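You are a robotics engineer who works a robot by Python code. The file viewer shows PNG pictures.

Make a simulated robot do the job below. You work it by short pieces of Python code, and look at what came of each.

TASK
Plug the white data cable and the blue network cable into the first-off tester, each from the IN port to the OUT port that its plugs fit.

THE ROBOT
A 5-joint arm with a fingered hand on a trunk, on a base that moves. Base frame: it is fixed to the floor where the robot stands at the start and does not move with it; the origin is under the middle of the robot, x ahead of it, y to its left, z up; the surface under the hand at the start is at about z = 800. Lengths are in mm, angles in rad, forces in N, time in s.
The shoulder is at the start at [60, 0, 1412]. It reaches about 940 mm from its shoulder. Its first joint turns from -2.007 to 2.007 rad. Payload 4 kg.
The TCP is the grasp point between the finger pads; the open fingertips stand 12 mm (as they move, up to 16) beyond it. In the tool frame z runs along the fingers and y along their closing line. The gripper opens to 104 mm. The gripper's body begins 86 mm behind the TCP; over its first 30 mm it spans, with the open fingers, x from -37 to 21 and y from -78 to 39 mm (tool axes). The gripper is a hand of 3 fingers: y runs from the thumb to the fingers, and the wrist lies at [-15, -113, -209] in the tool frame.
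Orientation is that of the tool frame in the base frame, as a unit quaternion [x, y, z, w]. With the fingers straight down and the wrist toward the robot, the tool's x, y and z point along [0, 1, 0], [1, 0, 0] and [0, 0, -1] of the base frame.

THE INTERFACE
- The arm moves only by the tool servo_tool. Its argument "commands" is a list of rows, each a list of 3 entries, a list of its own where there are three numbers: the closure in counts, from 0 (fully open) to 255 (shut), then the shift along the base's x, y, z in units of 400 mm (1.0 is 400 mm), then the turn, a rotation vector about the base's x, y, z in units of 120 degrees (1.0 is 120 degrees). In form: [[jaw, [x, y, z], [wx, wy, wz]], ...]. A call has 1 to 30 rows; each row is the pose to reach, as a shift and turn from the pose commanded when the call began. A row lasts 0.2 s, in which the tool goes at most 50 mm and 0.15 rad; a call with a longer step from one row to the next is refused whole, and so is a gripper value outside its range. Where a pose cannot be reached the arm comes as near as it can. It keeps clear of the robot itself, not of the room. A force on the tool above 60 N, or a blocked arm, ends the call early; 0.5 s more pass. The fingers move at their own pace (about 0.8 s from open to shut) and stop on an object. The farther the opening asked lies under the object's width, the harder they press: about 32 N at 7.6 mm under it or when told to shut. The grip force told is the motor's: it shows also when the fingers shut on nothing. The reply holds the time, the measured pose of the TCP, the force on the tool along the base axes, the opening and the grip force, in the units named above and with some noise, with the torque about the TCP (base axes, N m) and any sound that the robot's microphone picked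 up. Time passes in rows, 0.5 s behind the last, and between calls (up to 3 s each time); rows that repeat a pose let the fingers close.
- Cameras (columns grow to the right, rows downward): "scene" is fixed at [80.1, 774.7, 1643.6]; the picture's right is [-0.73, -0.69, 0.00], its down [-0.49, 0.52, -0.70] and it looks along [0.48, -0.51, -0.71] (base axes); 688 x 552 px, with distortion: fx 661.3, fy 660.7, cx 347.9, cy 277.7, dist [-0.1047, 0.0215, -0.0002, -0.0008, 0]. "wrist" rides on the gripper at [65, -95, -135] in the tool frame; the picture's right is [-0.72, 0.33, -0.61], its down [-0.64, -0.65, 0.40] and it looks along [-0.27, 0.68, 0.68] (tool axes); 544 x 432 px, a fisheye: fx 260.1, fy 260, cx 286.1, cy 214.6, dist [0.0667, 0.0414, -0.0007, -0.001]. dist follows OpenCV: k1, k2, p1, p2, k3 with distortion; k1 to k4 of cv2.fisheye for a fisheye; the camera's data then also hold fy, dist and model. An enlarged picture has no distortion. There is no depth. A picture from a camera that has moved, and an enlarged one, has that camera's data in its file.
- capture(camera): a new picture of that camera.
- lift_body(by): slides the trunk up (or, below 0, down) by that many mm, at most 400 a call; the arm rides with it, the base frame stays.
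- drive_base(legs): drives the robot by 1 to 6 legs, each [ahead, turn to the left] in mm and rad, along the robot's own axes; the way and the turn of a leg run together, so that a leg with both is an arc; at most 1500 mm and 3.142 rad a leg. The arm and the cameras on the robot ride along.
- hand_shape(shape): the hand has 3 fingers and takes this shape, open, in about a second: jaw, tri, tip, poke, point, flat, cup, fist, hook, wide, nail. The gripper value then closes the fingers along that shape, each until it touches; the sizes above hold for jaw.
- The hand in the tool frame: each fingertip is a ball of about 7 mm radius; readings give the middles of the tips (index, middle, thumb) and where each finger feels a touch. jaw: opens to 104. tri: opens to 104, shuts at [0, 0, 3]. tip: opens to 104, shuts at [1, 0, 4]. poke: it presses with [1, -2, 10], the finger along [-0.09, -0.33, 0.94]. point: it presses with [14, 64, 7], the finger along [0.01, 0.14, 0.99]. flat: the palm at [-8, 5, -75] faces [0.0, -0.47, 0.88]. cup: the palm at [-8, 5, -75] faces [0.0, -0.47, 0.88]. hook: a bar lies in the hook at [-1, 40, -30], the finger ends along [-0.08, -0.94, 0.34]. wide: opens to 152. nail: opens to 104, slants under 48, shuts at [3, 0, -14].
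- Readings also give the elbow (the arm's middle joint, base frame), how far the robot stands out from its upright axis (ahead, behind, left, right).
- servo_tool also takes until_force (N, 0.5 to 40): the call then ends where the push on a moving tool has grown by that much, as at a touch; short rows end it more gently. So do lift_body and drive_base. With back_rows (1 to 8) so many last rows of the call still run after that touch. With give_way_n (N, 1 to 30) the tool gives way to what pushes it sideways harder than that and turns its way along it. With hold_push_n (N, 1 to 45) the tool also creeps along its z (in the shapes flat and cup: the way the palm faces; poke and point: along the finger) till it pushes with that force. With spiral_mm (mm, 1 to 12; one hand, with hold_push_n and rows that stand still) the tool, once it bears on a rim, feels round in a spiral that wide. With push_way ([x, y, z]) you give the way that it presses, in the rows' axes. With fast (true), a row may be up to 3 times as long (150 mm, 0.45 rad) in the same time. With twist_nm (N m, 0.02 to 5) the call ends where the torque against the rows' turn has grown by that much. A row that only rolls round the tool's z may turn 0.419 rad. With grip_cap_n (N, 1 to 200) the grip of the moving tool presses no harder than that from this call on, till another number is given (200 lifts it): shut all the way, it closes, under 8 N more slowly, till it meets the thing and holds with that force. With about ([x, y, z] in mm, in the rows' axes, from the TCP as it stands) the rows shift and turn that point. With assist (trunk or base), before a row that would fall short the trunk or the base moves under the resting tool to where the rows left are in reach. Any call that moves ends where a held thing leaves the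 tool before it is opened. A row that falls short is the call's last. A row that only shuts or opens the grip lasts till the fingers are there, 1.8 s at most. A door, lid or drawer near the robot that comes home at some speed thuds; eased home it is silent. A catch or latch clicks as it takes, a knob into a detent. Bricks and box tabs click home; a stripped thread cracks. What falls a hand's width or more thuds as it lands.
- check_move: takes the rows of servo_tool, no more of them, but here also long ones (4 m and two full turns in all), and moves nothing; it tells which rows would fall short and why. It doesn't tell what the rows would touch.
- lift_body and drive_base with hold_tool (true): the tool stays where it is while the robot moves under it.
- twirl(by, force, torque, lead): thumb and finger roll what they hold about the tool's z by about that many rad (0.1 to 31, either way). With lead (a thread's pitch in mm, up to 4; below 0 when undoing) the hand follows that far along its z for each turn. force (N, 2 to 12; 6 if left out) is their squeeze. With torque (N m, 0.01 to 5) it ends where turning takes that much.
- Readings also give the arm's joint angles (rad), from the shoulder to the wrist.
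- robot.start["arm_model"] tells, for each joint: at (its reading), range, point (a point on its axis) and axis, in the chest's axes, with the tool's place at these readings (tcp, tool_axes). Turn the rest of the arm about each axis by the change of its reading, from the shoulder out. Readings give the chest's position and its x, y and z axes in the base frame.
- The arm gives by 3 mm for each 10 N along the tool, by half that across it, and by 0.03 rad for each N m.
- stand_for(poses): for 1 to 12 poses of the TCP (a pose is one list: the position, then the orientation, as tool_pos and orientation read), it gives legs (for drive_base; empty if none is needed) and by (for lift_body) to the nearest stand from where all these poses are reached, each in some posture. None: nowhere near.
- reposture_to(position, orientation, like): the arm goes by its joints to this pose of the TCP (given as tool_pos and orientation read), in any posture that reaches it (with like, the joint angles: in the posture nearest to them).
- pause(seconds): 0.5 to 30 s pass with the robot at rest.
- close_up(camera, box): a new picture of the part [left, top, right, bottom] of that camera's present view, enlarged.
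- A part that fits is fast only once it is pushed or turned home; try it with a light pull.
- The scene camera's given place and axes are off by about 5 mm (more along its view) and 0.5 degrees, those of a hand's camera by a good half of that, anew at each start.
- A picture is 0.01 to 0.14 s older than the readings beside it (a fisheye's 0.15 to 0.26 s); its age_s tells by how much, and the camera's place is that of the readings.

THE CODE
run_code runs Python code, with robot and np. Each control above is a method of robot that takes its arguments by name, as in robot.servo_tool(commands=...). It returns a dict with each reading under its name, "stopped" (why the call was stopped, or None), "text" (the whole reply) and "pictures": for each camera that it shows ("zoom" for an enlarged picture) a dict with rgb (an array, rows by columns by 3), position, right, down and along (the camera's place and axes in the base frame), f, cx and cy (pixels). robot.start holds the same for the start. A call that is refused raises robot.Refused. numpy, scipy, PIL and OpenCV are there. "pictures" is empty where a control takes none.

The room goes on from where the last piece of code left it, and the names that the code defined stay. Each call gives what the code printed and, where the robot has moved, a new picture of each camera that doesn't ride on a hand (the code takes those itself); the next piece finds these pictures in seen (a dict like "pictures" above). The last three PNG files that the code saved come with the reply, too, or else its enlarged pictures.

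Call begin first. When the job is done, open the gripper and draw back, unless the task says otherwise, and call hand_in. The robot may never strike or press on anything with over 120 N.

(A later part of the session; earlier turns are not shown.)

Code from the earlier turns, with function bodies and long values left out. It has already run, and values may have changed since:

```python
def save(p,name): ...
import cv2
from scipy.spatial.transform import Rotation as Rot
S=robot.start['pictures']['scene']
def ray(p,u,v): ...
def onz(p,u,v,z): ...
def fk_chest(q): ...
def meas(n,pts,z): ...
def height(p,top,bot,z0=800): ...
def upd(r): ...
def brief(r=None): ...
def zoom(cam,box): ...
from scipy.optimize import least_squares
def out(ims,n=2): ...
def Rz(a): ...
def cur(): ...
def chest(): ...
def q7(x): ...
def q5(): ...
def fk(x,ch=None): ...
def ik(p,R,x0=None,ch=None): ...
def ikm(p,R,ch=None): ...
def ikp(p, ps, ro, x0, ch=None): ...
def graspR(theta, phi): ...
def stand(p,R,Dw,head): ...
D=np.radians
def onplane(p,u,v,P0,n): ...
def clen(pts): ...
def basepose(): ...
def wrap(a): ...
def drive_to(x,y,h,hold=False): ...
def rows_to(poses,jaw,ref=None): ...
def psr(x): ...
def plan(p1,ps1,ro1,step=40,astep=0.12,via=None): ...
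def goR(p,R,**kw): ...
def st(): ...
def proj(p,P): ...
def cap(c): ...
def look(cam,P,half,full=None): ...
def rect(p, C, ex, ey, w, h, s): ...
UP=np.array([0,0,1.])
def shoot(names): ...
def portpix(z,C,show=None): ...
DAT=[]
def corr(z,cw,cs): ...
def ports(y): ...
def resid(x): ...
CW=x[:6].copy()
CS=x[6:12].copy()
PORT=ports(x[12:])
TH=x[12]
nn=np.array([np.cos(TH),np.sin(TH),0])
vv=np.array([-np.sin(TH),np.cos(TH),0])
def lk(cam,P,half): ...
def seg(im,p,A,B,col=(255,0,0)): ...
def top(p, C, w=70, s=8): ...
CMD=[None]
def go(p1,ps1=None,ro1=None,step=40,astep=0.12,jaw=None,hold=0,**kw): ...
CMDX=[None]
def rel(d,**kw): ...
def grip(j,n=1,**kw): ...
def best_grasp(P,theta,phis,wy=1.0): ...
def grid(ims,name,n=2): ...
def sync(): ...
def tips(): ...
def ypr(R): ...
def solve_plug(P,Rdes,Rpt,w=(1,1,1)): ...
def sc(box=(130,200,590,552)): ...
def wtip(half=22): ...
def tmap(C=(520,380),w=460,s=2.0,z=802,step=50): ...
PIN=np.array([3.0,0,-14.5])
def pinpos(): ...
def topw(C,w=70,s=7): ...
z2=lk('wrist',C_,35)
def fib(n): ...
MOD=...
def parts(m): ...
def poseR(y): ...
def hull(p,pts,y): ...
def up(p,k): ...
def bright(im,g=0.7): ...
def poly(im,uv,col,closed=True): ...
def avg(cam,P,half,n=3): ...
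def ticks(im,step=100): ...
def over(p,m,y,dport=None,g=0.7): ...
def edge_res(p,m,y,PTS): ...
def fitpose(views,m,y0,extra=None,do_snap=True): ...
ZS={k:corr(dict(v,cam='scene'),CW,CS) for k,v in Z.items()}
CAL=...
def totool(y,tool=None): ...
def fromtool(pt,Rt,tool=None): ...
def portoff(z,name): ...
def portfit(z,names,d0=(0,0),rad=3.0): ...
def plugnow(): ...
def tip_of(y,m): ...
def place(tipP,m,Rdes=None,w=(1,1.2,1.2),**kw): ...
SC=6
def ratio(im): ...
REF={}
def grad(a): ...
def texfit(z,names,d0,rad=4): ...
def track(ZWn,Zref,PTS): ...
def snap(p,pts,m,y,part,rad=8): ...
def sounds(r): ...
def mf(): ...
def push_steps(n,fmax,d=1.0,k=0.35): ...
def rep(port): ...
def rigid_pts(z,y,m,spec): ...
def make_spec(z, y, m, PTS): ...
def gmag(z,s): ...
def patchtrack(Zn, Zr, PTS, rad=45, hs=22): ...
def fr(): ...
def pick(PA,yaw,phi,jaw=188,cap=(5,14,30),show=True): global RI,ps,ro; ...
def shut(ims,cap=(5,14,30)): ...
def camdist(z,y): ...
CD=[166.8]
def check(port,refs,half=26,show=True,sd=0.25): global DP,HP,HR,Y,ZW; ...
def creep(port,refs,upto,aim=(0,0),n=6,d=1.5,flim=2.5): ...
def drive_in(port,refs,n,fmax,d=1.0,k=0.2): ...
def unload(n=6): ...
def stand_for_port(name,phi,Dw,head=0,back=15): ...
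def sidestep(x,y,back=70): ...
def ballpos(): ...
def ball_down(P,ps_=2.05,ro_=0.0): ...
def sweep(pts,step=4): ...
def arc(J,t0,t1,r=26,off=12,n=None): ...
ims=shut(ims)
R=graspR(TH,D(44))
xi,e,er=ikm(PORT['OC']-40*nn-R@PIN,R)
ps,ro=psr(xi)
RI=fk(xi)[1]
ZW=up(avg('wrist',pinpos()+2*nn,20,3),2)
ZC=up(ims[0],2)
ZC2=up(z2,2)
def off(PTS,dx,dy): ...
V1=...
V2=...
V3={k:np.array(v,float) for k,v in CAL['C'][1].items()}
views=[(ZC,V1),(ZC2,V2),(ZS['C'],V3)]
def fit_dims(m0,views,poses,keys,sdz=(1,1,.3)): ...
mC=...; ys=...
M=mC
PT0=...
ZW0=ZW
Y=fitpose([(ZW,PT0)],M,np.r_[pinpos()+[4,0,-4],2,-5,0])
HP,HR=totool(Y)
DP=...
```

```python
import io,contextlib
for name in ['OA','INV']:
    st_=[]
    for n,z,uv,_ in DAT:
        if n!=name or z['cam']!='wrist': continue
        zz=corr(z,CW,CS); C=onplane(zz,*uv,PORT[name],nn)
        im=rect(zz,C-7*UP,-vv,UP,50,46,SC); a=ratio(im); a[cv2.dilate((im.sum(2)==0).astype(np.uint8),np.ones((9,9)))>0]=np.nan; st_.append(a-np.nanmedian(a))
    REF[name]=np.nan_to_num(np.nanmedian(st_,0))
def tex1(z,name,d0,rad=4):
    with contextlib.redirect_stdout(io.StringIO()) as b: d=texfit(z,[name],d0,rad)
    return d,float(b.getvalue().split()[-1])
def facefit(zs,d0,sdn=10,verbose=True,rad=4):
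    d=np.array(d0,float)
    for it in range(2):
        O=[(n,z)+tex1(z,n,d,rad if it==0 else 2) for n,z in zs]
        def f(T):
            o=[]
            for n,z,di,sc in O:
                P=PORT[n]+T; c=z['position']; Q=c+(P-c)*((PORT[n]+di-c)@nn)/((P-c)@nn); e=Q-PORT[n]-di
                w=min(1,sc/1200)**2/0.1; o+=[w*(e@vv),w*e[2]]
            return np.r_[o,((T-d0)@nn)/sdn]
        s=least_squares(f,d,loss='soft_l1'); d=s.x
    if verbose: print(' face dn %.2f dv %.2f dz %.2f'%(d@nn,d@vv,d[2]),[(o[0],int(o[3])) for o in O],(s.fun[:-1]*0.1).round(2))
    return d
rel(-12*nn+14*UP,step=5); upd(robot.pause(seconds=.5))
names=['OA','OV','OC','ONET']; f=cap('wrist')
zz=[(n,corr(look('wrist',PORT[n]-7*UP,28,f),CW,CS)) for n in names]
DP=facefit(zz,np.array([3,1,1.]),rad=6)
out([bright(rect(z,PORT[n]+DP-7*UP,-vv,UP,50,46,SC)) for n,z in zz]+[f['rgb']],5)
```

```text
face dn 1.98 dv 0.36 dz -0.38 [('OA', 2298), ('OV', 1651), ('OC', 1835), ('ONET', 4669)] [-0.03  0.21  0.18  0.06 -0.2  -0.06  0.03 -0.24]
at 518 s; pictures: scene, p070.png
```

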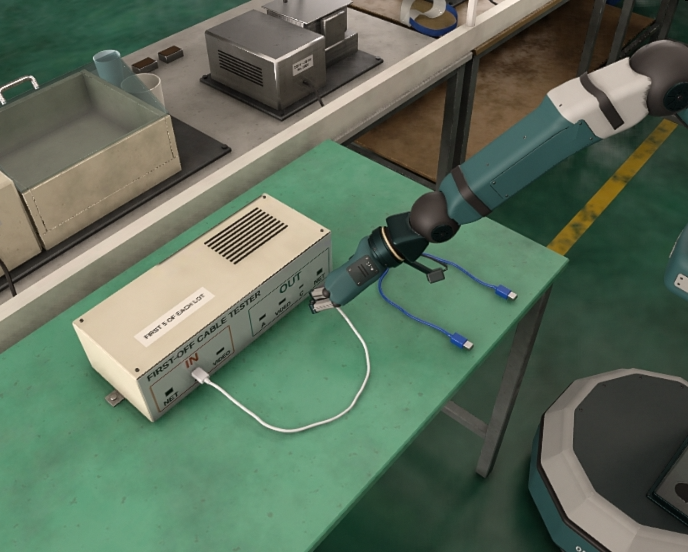

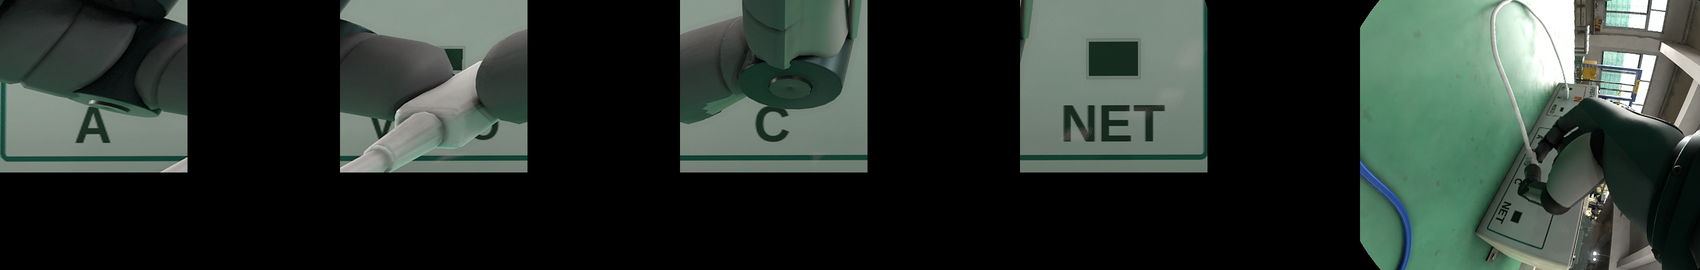

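```python
u_=PORT['OC']@nn
for k,v_ in dict(INNET=529.45,INA=479.45,INV=429.45,OA=339.4,OV=294.4,OC=249.4,ONET=204.4).items(): PORT[k]=u_*nn+v_*vv+840.44*UP
DP=facefit(zz,DP)
CD[0]=166.3
def check(port,refs,half=20,show=True,sd=0.25):
    global HP,HR,DP,ZW,Y
    f=cap('wrist'); zs_=[look('wrist',pinpos()+2*nn,half,f) for _ in range(2)]; z=zs_[0]; z['rgb']=np.mean([a['rgb'] for a in zs_],0).astype(np.uint8); ZW=up(corr(z,CW,CS),2)
    pts=patchtrack(ZW,ZW0,PT0)
    with contextlib.redirect_stdout(io.StringIO()) as b:
        Y=fitpose([(ZW,pts)],M,plugnow(),extra=lambda y:[(camdist(ZW,y)-CD[0])/sd*k for k in (0.5,0.5,0.5,0.5)]); HP,HR=totool(Y)
    zz=[]
    for n in refs:
        z=corr(look('wrist',PORT[n]-7*UP,28,f),CW,CS)
        for k in ['position','right','down','along']: z[k]=ZW[k]
        zz.append((n,z))
    DP=facefit(zz,DP,sdn=2,verbose=show)
    print('rms',b.getvalue().split('rms')[1].split()[0],'dn %.1f'%(DP@nn),end=' '); e=rep(port)
    if show: out([over(ZW,M,Y,DP)[150:1000,150:950]],1)
    return e
RC=['OA','OV','OC','ONET']
sync(); place(PORT['OC']+DP-8*nn,M,w=(1,1,1),step=4,astep=0.02); upd(robot.pause(seconds=.5)); st()
e=check('OC',RC)
```

```text
face dn 1.71 dv 0.21 dz -0.26 [('OA', 2334), ('OV', 1692), ('OC', 1854), ('ONET', 4714)] [ 0.02  0.22 -0.04  0.07  0.   -0.06  0.01 -0.24]
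plug ypr [-0.7 -1.6 -1.4] q [-0.91  1.01  1.22 -0.02 -0.95]
pos [644.5, 273.1, 835.0] q [-0.913  1.009  1.225 -0.019 -0.951] F [-0.07, -0.15, -0.1] T [0.01, -0.06, 0.0] gap 5.9 13.7 chest [70.1, -308.5, 1043.0]
 face dn 1.19 dv 0.61 dz 0.03 [('OA', 2575), ('OV', 2339), ('OC', 1562), ('ONET', 4679)] [ 0.01  0.11 -0.03  0.08  0.02 -0.05  0.   -0.19]
rms 0.038 dn 1.2 tip: depth -9.37 left -2.13 up -0.58 | at mouth left -2.93 up -0.32 | yaw err -4.9 pitch -1.6 roll 2.3
at 520 s; pictures: scene, p071.png
```

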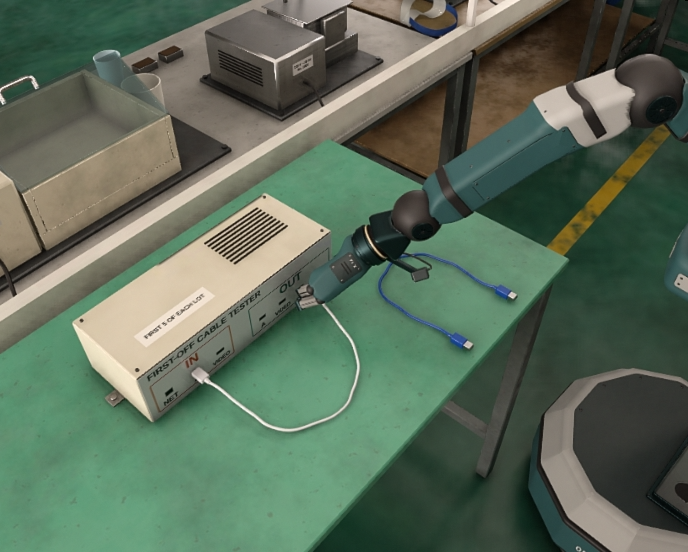

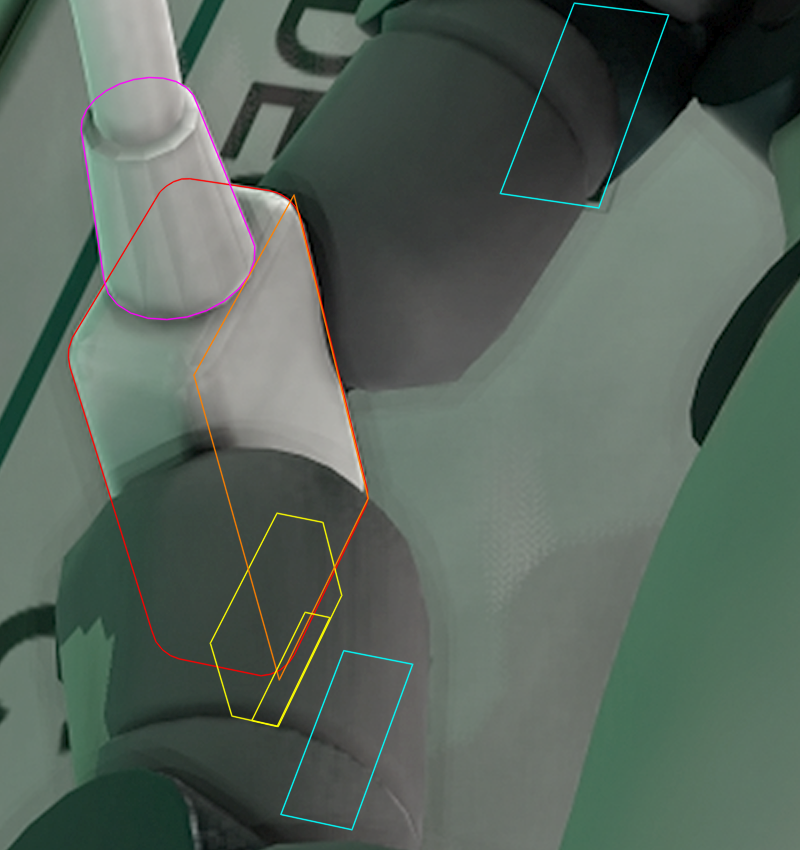

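```python
psC,roC=CMDX[0]; pC=CMD[0][0].copy()
rel(-35*nn+15*UP,step=8)
p_=CMD[0][0]+[-10,0,25]
for a,b in [(2.2,-1.5),(2.0,-1.4),(2.3,-1.7),(1.9,-1.3)]:
    x_,_=ikp(p_,a,b,q5()); R_=fk(x_)[1]; v_=S['position']-p_; print(a,b,(R_.T@v_/np.linalg.norm(v_)).round(2),ypr(R_@HR),(p_+R_@[65,-95,-135]).round())
go(p_,2.1,-1.5,step=8,astep=0.06); upd(robot.pause(seconds=.5)); st()
ZWt=up(avg('wrist',pinpos()+2*nn,20,3),2); ZSt=up(avg('scene',plugnow()[:3],25,3),2); yt=plugnow()
out([ticks(bright(ZSt['rgb'],.8))[100:1000,200:1150],over(ZSt,M,yt)[100:1000,200:1150]])
```

```text
2.2 -1.5 [-0.6   0.36 -0.72] [ 23.2 -19.2 -16.1] [490. 141. 919.]
2.0 -1.4 [-0.58  0.5  -0.65] [ 15.8 -25.9  -4.7] [482. 141. 885.]
2.3 -1.7 [-0.69  0.22 -0.69] [ 34.2 -17.8 -27.2] [504. 137. 935.]
1.9 -1.3 [-0.51  0.58 -0.63] [  9.6 -26.7   4. ] [476. 145. 870.]
pos [599.4, 272.3, 874.2] q [-0.979  0.853  1.52  -0.269 -1.496] F [0.13, 0.13, -0.41] T [0.01, -0.02, 0.04] gap 5.9 14.1 chest [70.2, -308.5, 1043.0]
at 524 s; pictures: scene, p072.png
```

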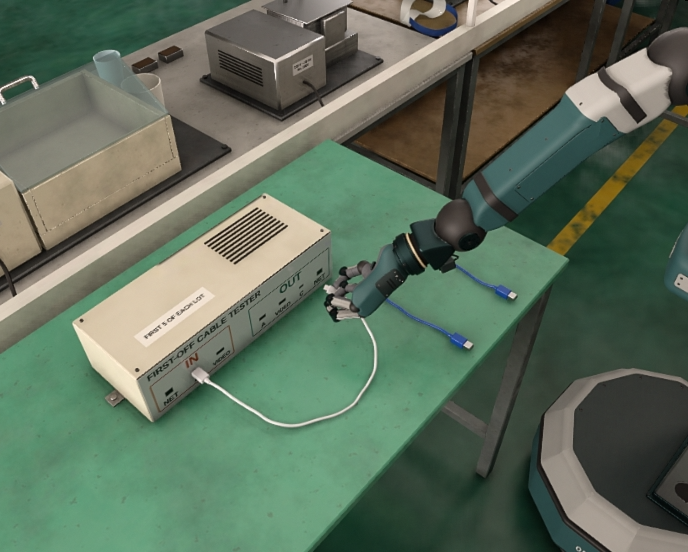

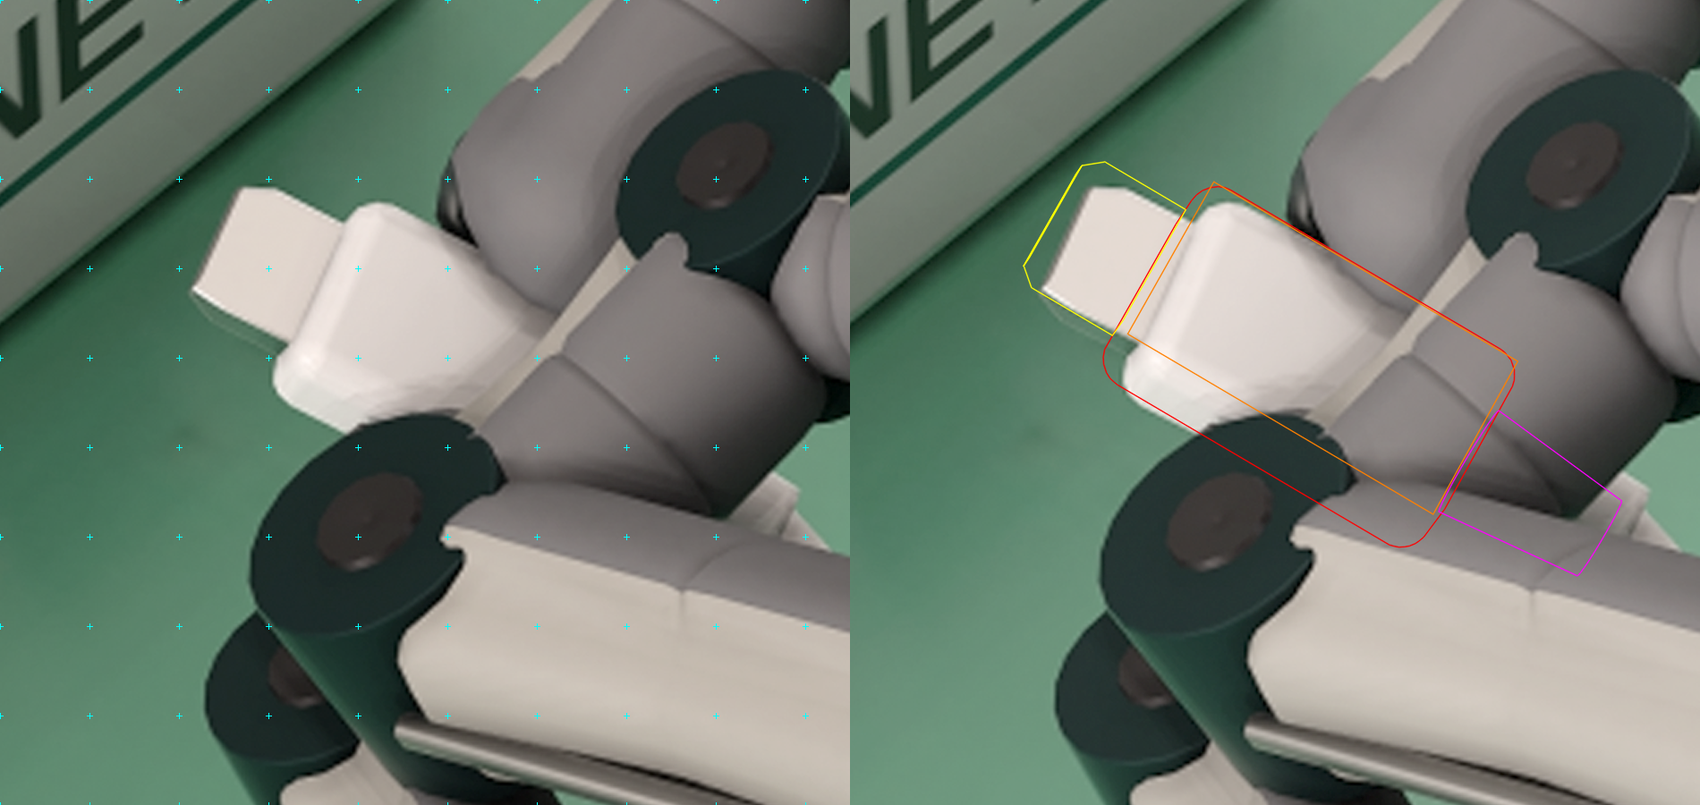

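```python
def disp(PTS,k,dx,dy): return {a:np.array(v,float)/k+[dx,dy] for a,v in PTS.items()}
PS_=disp(dict(shell=[(290,196),(335,218),(230,207),(200,268),(255,187),(215,238),(312,207)],body=[(410,213),(440,229),(465,243),(344,224),(283,355),(274,378),(295,404),(335,426),(365,204),(315,415)],sleeve=[(778,477),(792,485),(794,505)]),1700/1900,200,100)
PW_=patchtrack(ZWt,ZW0,PT0)
def fit2(ZWt,PW_,ZSt,PS_,y0,sd=2.0):
    v=np.r_[y0,0,0,0]
    for it in range(3):
        f=lambda v: np.r_[edge_res(ZWt,M,v[:6],PW_)/0.06,edge_res(ZSt,M,v[:6]+np.r_[v[6:],0,0,0],PS_)/0.06,v[6:]/sd,(v[3:6]-y0[3:])/10]
        s=least_squares(f,v,loss='soft_l1'); v=s.x
        if it==0:
            PW_={k:snap(ZWt,w,M,v[:6],k) for k,w in PW_.items()}; PS_={k:snap(ZSt,w,M,v[:6]+np.r_[v[6:],0,0,0],k,6) for k,w in PS_.items()}
    print(v.round(2),'sd',np.sqrt(np.diag(np.linalg.inv(s.jac.T@s.jac))).round(2),'rms',edge_res(ZWt,M,v[:6],PW_).std().round(3),edge_res(ZSt,M,v[:6]+np.r_[v[6:],0,0,0],PS_).std().round(3),'dist',camdist(ZWt,v[:6]))
    return v,PW_
v,PW2=fit2(ZWt,PW_,ZSt,PS_,yt)
print('before',yt.round(2)); yw=fitpose([(ZWt,PW_)],M,yt,extra=lambda y:[(camdist(ZWt,y)-CD[0])/.25*k for k in (0.5,0.5,0.5,0.5)])
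print('plug rel. to ideal grasp',ypr(graspR(0,D(44))@totool(v[:6])[1]),ypr(graspR(0,D(44))@totool(yw)[1]),ypr(graspR(0,D(44))@HR))
out([over(ZSt,M,v[:6]+np.r_[v[6:],0,0,0])[200:800,350:1150],over(ZWt,M,v[:6])[250:950,150:750]])
```

```text
[590.76 267.55 877.4   27.58 -24.14 -20.67  -0.83  -0.76  -2.89] sd [0.52 0.68 0.21 0.19 0.21 0.8  1.12 1.16 1.47] rms 0.069 0.081 dist 163.89862209124922
before [590.74 267.76 875.45  22.05 -23.72 -12.92]
pose [592.2  269.3  876.95  26.69 -25.11 -18.78] sd [0.16 0.2  0.13 0.72 0.85 0.88] rms 0.072
plug rel. to ideal grasp [ 1.2 -6.8 -4. ] [ 0.1 -7.5 -2.3] [-3.6 -5.   2. ]
at 524 s; pictures: p073.png
```

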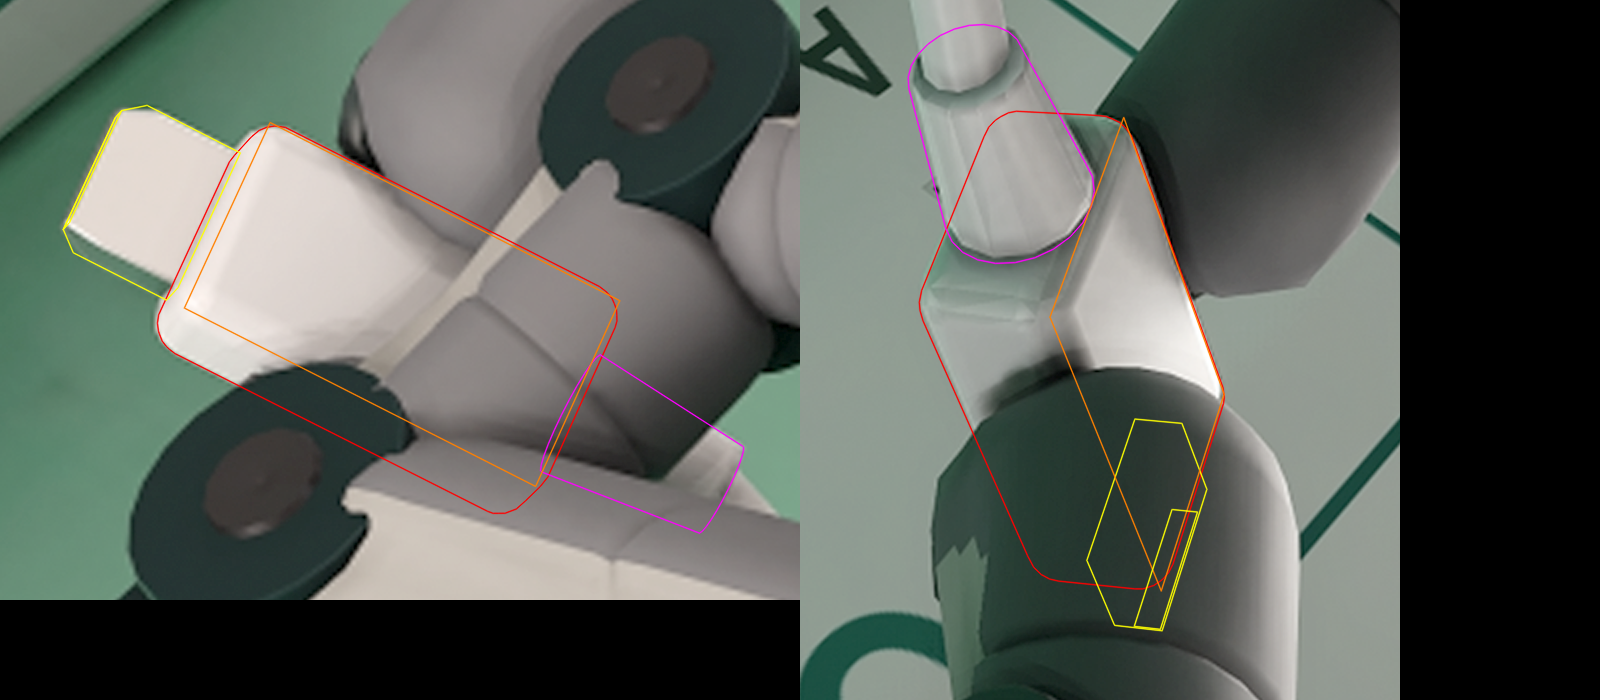

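```python
CD[0]=165.3
HP,HR=totool(v[:6])
go(pC-15*nn+3*UP,psC,roC,step=8,astep=0.06); upd(robot.pause(seconds=.5))
e=check('OC',RC,show=True)
print('plug rel. to ideal grasp',ypr(graspR(0,D(44))@HR))
c,Rc=chest(); Rt=Rz(TH)@HR.T
for dx in [0,20,40,60]:
    x_,e_,er=ikm(PORT['OC']-12*nn-Rt@HP,Rt,(c+[dx,0,0],Rc)); print(dx,er.round(1))
```

```text
face dn 1.97 dv 0.70 dz -0.23 [('OA', 2079), ('OV', 1016), ('OC', 1427), ('ONET', 4769)] [ 0.03  0.25 -0.09  0.04  0.03 -0.03 -0.   -0.29]
rms 0.078 dn 2.0 tip: depth -25.04 left -1.98 up 2.66 | at mouth left -3.28 up 4.67 | yaw err -3.0 pitch -4.6 roll 2.0
plug rel. to ideal grasp [-2.5 -7.9  1.6]
0 [-2.1 -2.5 -3.5]
20 [-1.7 -2.1 -2.9]
40 [-1.3 -1.7 -2.3]
60 [-0.9 -1.2 -1.7]
at 527 s; pictures: scene, p074.png
```

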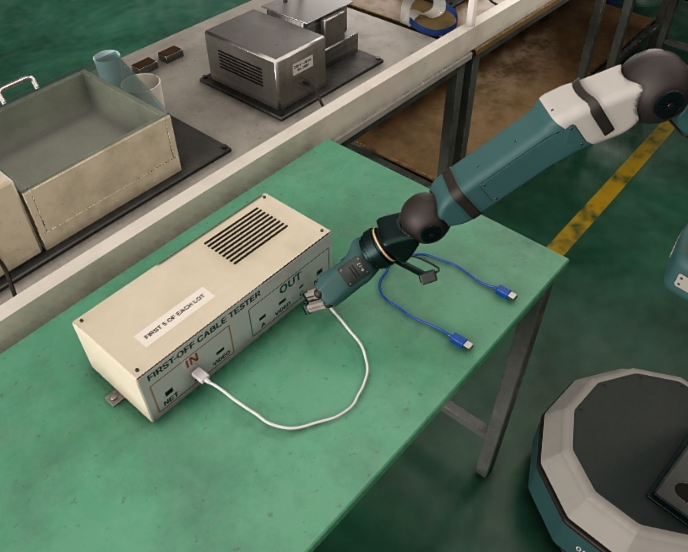

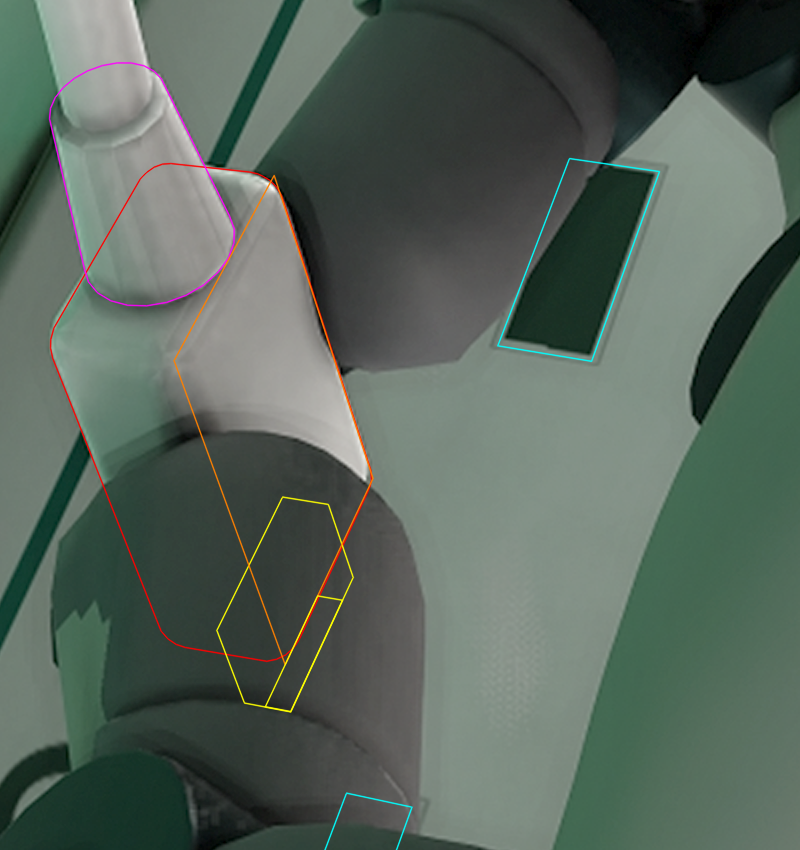

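```python
rel([-55,0,5],step=12)
r=upd(robot.drive_base(legs=[[45,0]])); print(r['stopped'],np.round(basepose(),3)); CMD[0]=None; CMDX[0]=None; st(); tips()
place(PORT['OC']+DP-12*nn,M,w=(1,1,1),step=6,astep=0.03); upd(robot.pause(seconds=.5)); st()
e=check('OC',RC,show=True)
print('plug rel. to ideal grasp',ypr(graspR(0,D(44))@HR))
```

```text
None [ 116.1   -310.4     -0.038]
pos [619.8, 271.8, 841.3] q [-0.988  0.88   1.463 -0.126 -0.948] F [0.4, 0.4, -0.2] T [0.01, -0.01, -0.03] gap 6.0 13.2 chest [116.1, -310.4, 1043.0]
tips [4.2, 8.3, -13.1] [3.6, -14.1, -14.1] touch [[-0.1, 4.0, -8.6], None, [0.7, -8.7, -8.2]]
plug ypr [ 0.4 -1.2 -0.9] q [-0.96  0.95  1.31  0.03 -0.93]
pos [642.6, 274.3, 834.9] q [-0.963  0.948  1.311  0.026 -0.934] F [-0.05, 0.29, -0.24] T [-0.02, 0.01, 0.02] gap 6.0 13.2 chest [115.8, -310.4, 1043.0]
 face dn 2.12 dv 1.51 dz 0.67 [('OA', 2035), ('OV', 1134), ('OC', 1385), ('ONET', 4746)] [ 0.04  0.23 -0.13  0.12  0.03 -0.08  0.   -0.34]
rms 0.06 dn 2.1 tip: depth -11.78 left 0.72 up 0.29 | at mouth left 0.45 up 0.80 | yaw err -1.3 pitch -2.5 roll 0.0
plug rel. to ideal grasp [-2.5 -9.   2.6]
at 532 s; pictures: scene, p075.png
```

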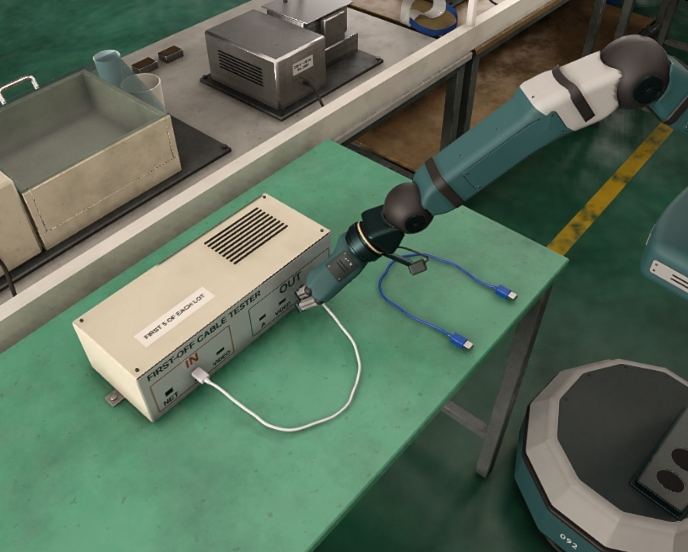

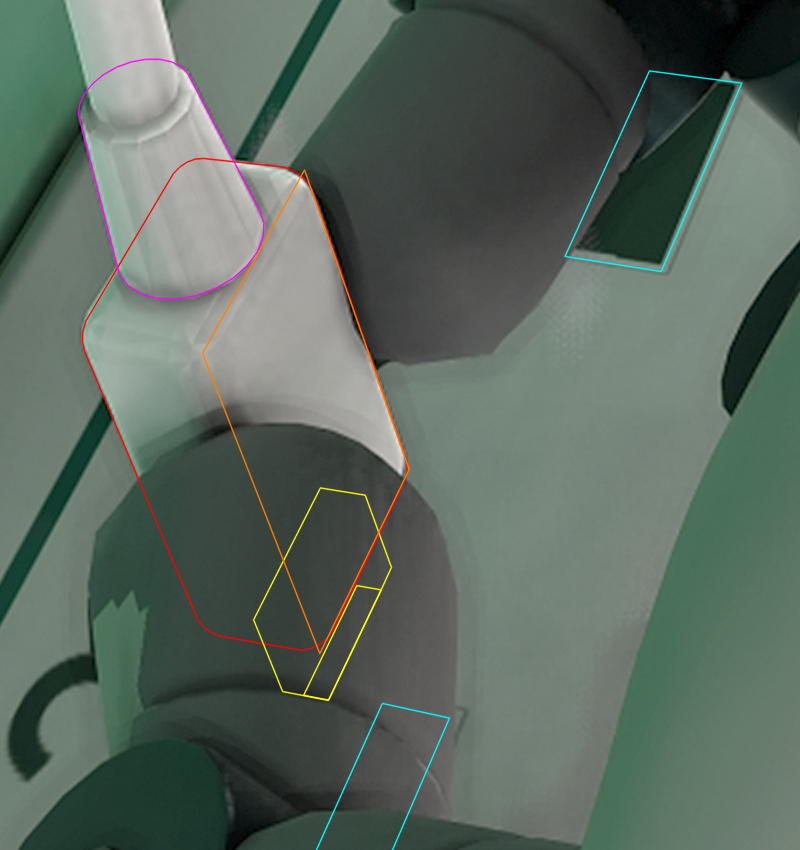

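```python
sync(); place(PORT['OC']+DP-5*nn,M,Rdes=Rz(TH)@Rot.from_euler('y',D(1.0)).as_matrix(),w=(1,1.3,1),step=3,astep=0.03)
e=creep('OC',RC,3,aim=(0,0),n=9,d=1.5,flim=2.2)
out([over(ZW,M,Y,DP)[150:1000,150:950]],1)
```

```text
plug ypr [-0.5 -0.2 -1.6] q [-0.95  0.97  1.25  0.12 -0.92]
rms 0.044 dn 3.9 tip: depth -6.54 left -0.26 up 1.00 | at mouth left -0.54 up 1.11 | yaw err -2.5 pitch -0.9 roll -1.3
F along 0.3 left 0.1 up -0.5 pos [650.7, 276.8, 835.1] grip 6.0 13.5 [3.3, 9.2, -13.3] [3.6, -14.1, -14.1]
rms 0.054 dn 2.9 tip: depth -3.83 left 0.08 up 0.09 | at mouth left -0.06 up 0.20 | yaw err -2.1 pitch -1.6 roll -2.9
F along 0.1 left -0.1 up 0.1 pos [652.5, 274.0, 834.6] grip 6.0 13.4 [3.7, 8.9, -13.2] [2.3, -13.1, -13.4]
rms 0.446 dn 2.4 tip: depth -2.39 left -1.93 up -0.54 | at mouth left -2.01 up -0.45 | yaw err -1.9 pitch -2.1 roll -24.3
F along 0.6 left -0.0 up 0.5 pos [652.5, 274.0, 834.6] grip 6.0 13.9 [3.7, 8.9, -13.2] [2.3, -13.1, -13.4]
rms 0.31 dn 2.4 tip: depth -2.20 left -2.04 up 3.05 | at mouth left -2.18 up 3.44 | yaw err -3.8 pitch -10.1 roll -25.5
F along -0.1 left -0.1 up -0.4 pos [652.7, 277.4, 832.6] grip 6.0 13.5 [3.7, 8.9, -13.2] [2.3, -13.1, -13.4]
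rms 0.222 dn 2.4 tip: depth -2.15 left 1.87 up 4.11 | at mouth left 1.76 up 4.67 | yaw err -3.0 pitch -14.5 roll -30.3
F along -0.1 left -0.4 up 0.0 pos [653.0, 276.9, 831.9] grip 5.6 13.2 [5.0, 9.1, -12.3] [1.8, -12.6, -14.7]
ecc failed
ecc failed
ecc failed
rms 3.659 dn 3.0 tip: depth 19.84 left -139.80 up 115.11 | at mouth left -103.96 up 130.34 | yaw err -61.0 pitch 20.4 roll 67.3
at 540 s; pictures: scene, p076.png
```

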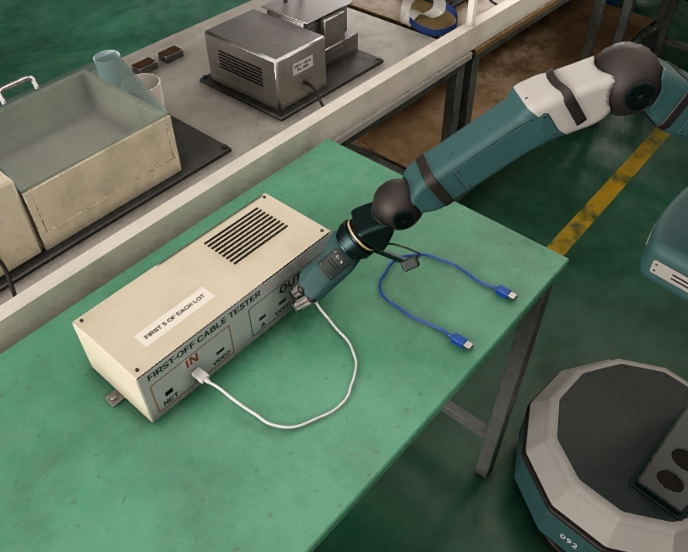

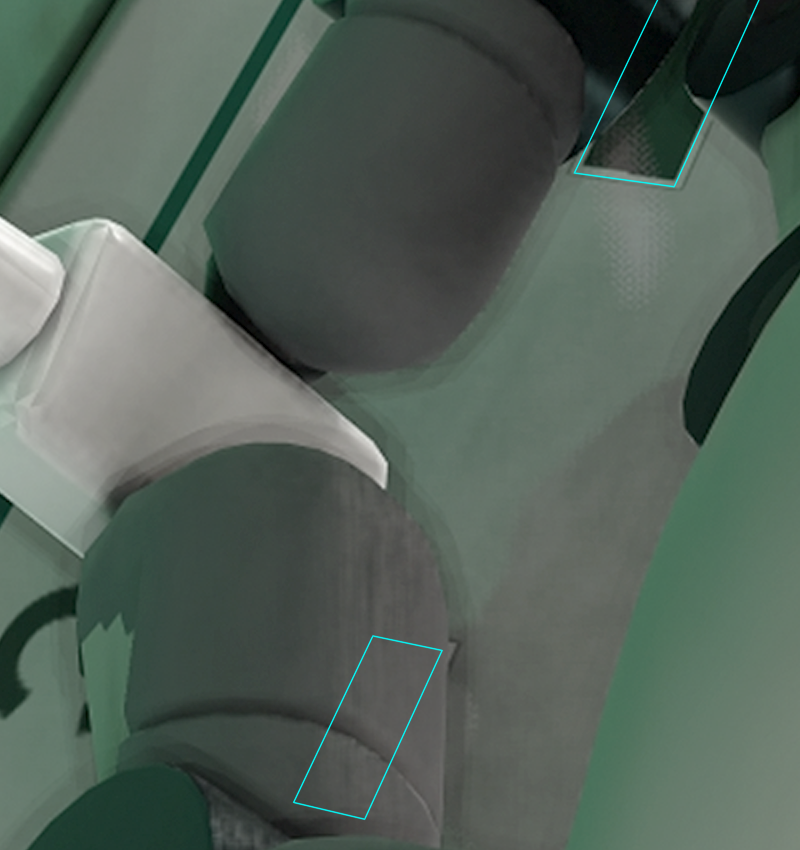

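```python
best=min([(np.abs(ikm(PORT['OC']-14*nn-graspR(TH,D(ph))@PIN,graspR(TH,D(ph)))[2]).sum(),ph) for ph in np.arange(36,46,0.5)]); print(best); PHI=best[1]
Pg=np.array([625,262,807.5]); R=graspR(TH,D(PHI)); xi,e,er=ikm(Pg-R@PIN,R); ps,ro=psr(xi); RI=fk(xi)[1]; print(er)
sync(); go(Pg+[3,4,18]-RI@PIN,ps,ro,step=8,astep=0.05); st(); tips(); ims=[wtip(25)]
r=rel([0,0,-20],step=1.5,until_force=2.5,grip_cap_n=5); st(); tips(); print(pinpos()); ims.append(wtip(25))
out(ims)
```

```text
(np.float64(0.14007156175261837), np.float64(39.5))
[0.30238643 0.39824754 0.59542917]
pos [636.4, 265.5, 816.2] q [-0.962  0.951  1.396 -0.108 -0.93 ] F [0.1, 0.7, 0.0] T [0.01, -0.01, 0.0] gap 5.5 13.3 chest [115.8, -310.4, 1043.0]
tips [5.0, 9.1, -12.3] [1.8, -12.6, -14.7] touch [[1.0, 4.1, -8.0], None, [-0.6, -7.7, -6.9]]
STOP stopped in row 4: the held thing left the tool; the commanded pose is now the measured one
pos [639.9, 266.3, 814.3] q [-0.96   0.956  1.393 -0.11  -0.932] F [-0.2, -0.3, 0.1] T [0.01, 0.01, 0.01] gap 0.0 4.4 chest [115.7, -310.5, 1043.0]
tips [3.2, 4.5, -12.7] [2.7, -6.9, -15.3] touch None
[628.43098825 265.75953604 823.64984857]
at 543 s; pictures: scene, p077.png
```

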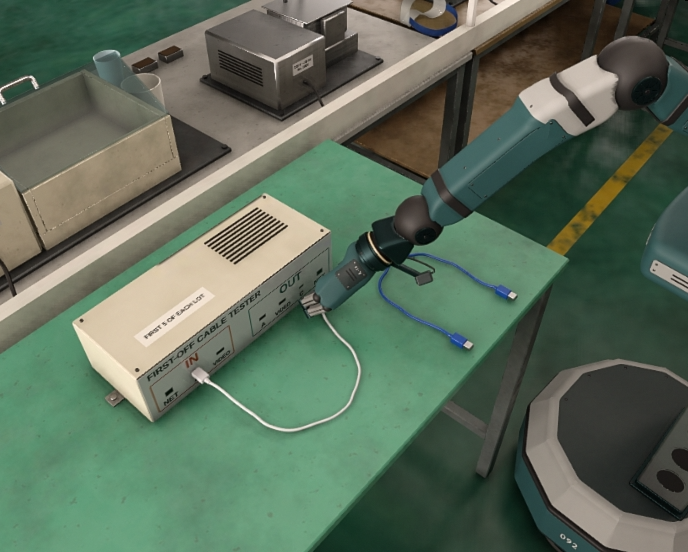

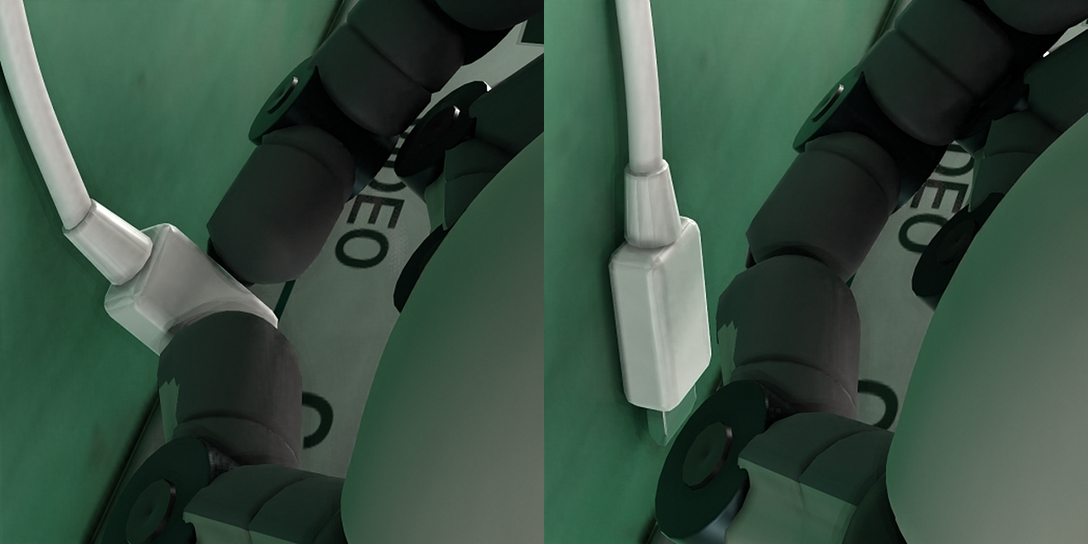

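```python
grip(190,1); rel([-10,0,25],step=10); upd(robot.pause(seconds=.5))
C_=np.array([630,262,807.4]); a=topw(C_,60,8)
go([540,120,920],2.3,-0.7)
out([a,top(lk('scene',C_,50),C_,60,8),tmap((520,350),380,1.3)],3)
```

```text
at 546 s; pictures: scene, p078.png
```

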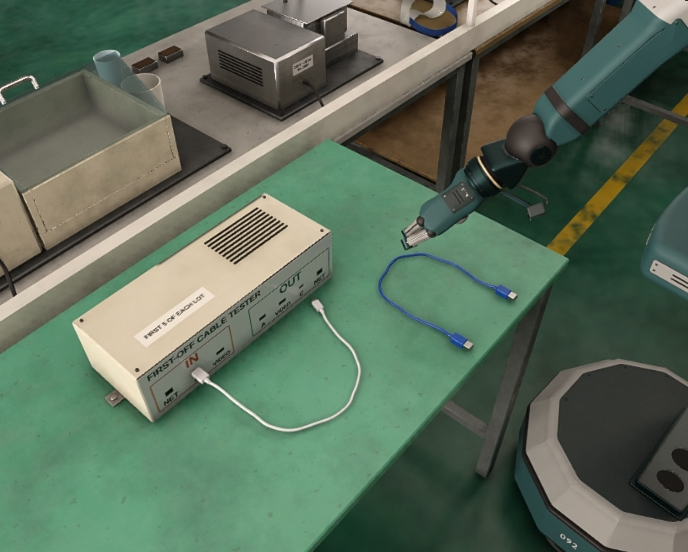

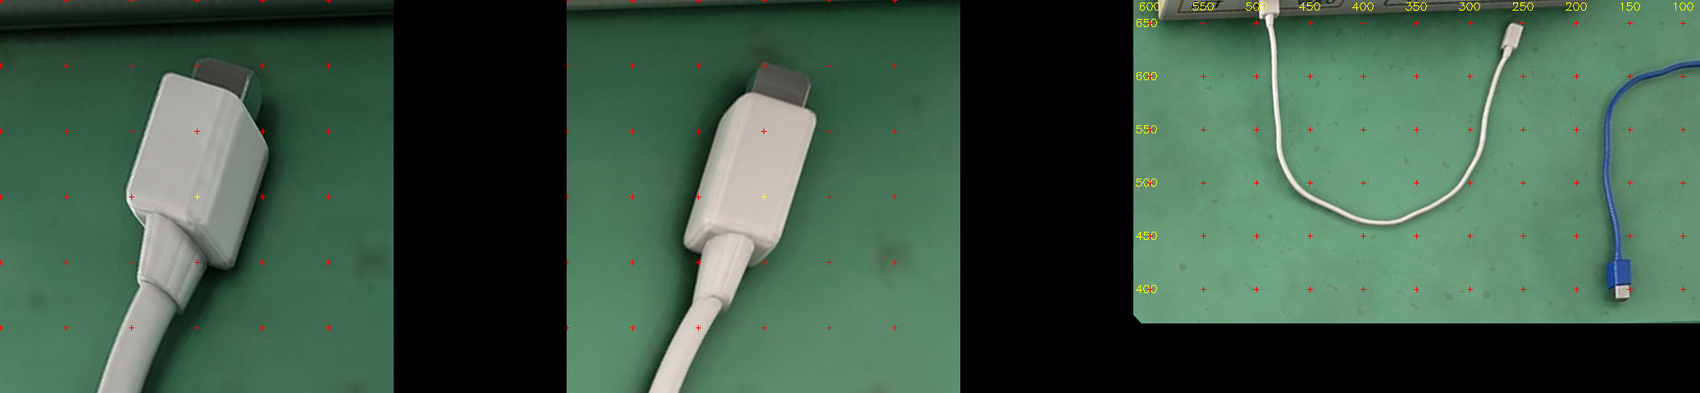

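```python
R=graspR(D(4),D(43.5)); xi,e,er=ikm(np.array([635,312,807.5])-R@PIN,R); ps,ro=psr(xi); RI=fk(xi)[1]; print(er)
grip(175,1)
go(np.array([615,255,860])-RI@PIN,ps,ro,step=25); sync(); go(np.array([635,262,817])-RI@PIN,ps,ro,step=10)
r=rel([0,0,-13],step=1,until_force=2); print(pinpos()); rel([0,0,0.8])
rel([-1,62,0],step=3,until_force=6); print(pinpos())
rel([0,-10,0],step=3); rel([-10,-5,35],step=15); upd(robot.pause(seconds=.5))
C_=np.array([635,310,807.4]); out([topw(C_,60,8),wtip(45)])
```

```text
[0.83370603 1.16889314 1.88355583]
STOP stopped in row 13: the force on the tool changed by as much as was asked; the commanded pose now lies on the row's line, as far along as the tool got
[633.24504245 262.22046683 808.09226158]
[632.43247304 325.69563076 808.02632094]
at 562 s; pictures: scene, p079.png
```

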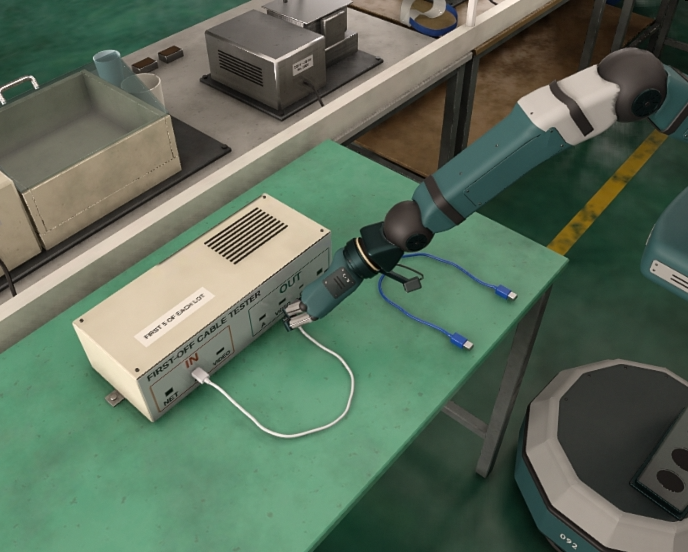

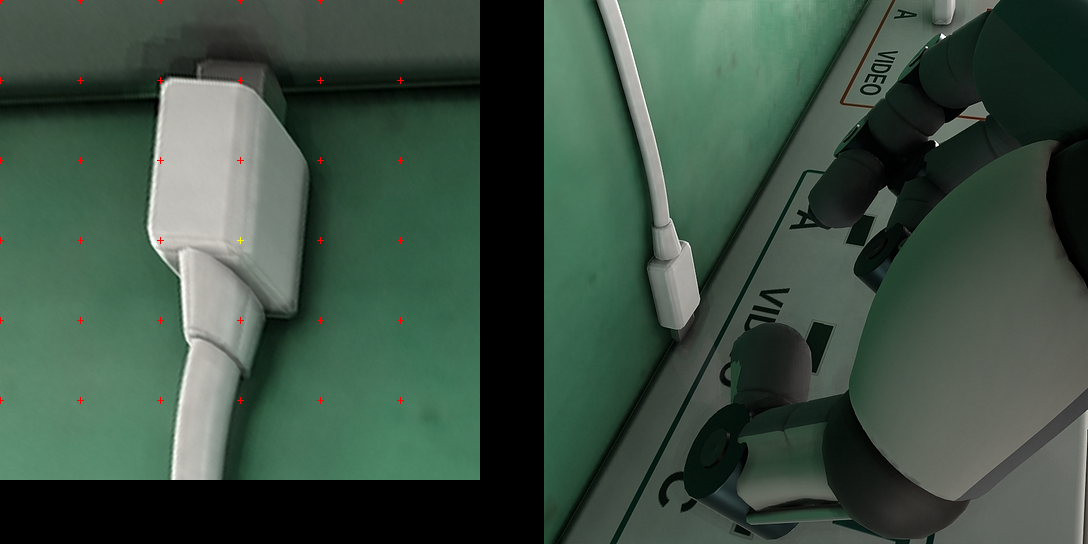

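```python
sync(); go(np.array([637,313,817])-RI@PIN,ps,ro,step=10)
r=rel([0,0,-13],step=1,until_force=2); print(pinpos()); rel([0,0,0.8])
rel([-3,60,0],step=3,until_force=6); print(pinpos())
rel([0,-10,0],step=3); rel([-10,-5,35],step=15); upd(robot.pause(seconds=.5))
C_=np.array([638,360,807.4]); zw=lk('wrist',C_,36); out([top(zw,C_,60,8),wtip(45)])
for ph in [42,44,46]:
    R=graspR(D(7),D(ph)); x_,e,er=ikm(C_-R@PIN,R); print(ph,x_.round(2),er.round(1))
```

```text
STOP stopped in row 11: the force on the tool changed by as much as was asked; the commanded pose now lies on the row's line, as far along as the tool got
[639.69535455 312.17209389 808.60437143]
[636.03674763 373.41269932 808.15744416]
42 [-1.02  1.23  0.89  0.08 -0.97] [0.3 0.4 0.6]
44 [-1.02  1.23  0.92  0.04 -0.99] [0.5 0.8 1.3]
46 [-1.02  1.22  0.95 -0.01 -1.01] [0.8 1.2 2.1]
at 573 s; pictures: scene, p080.png
```

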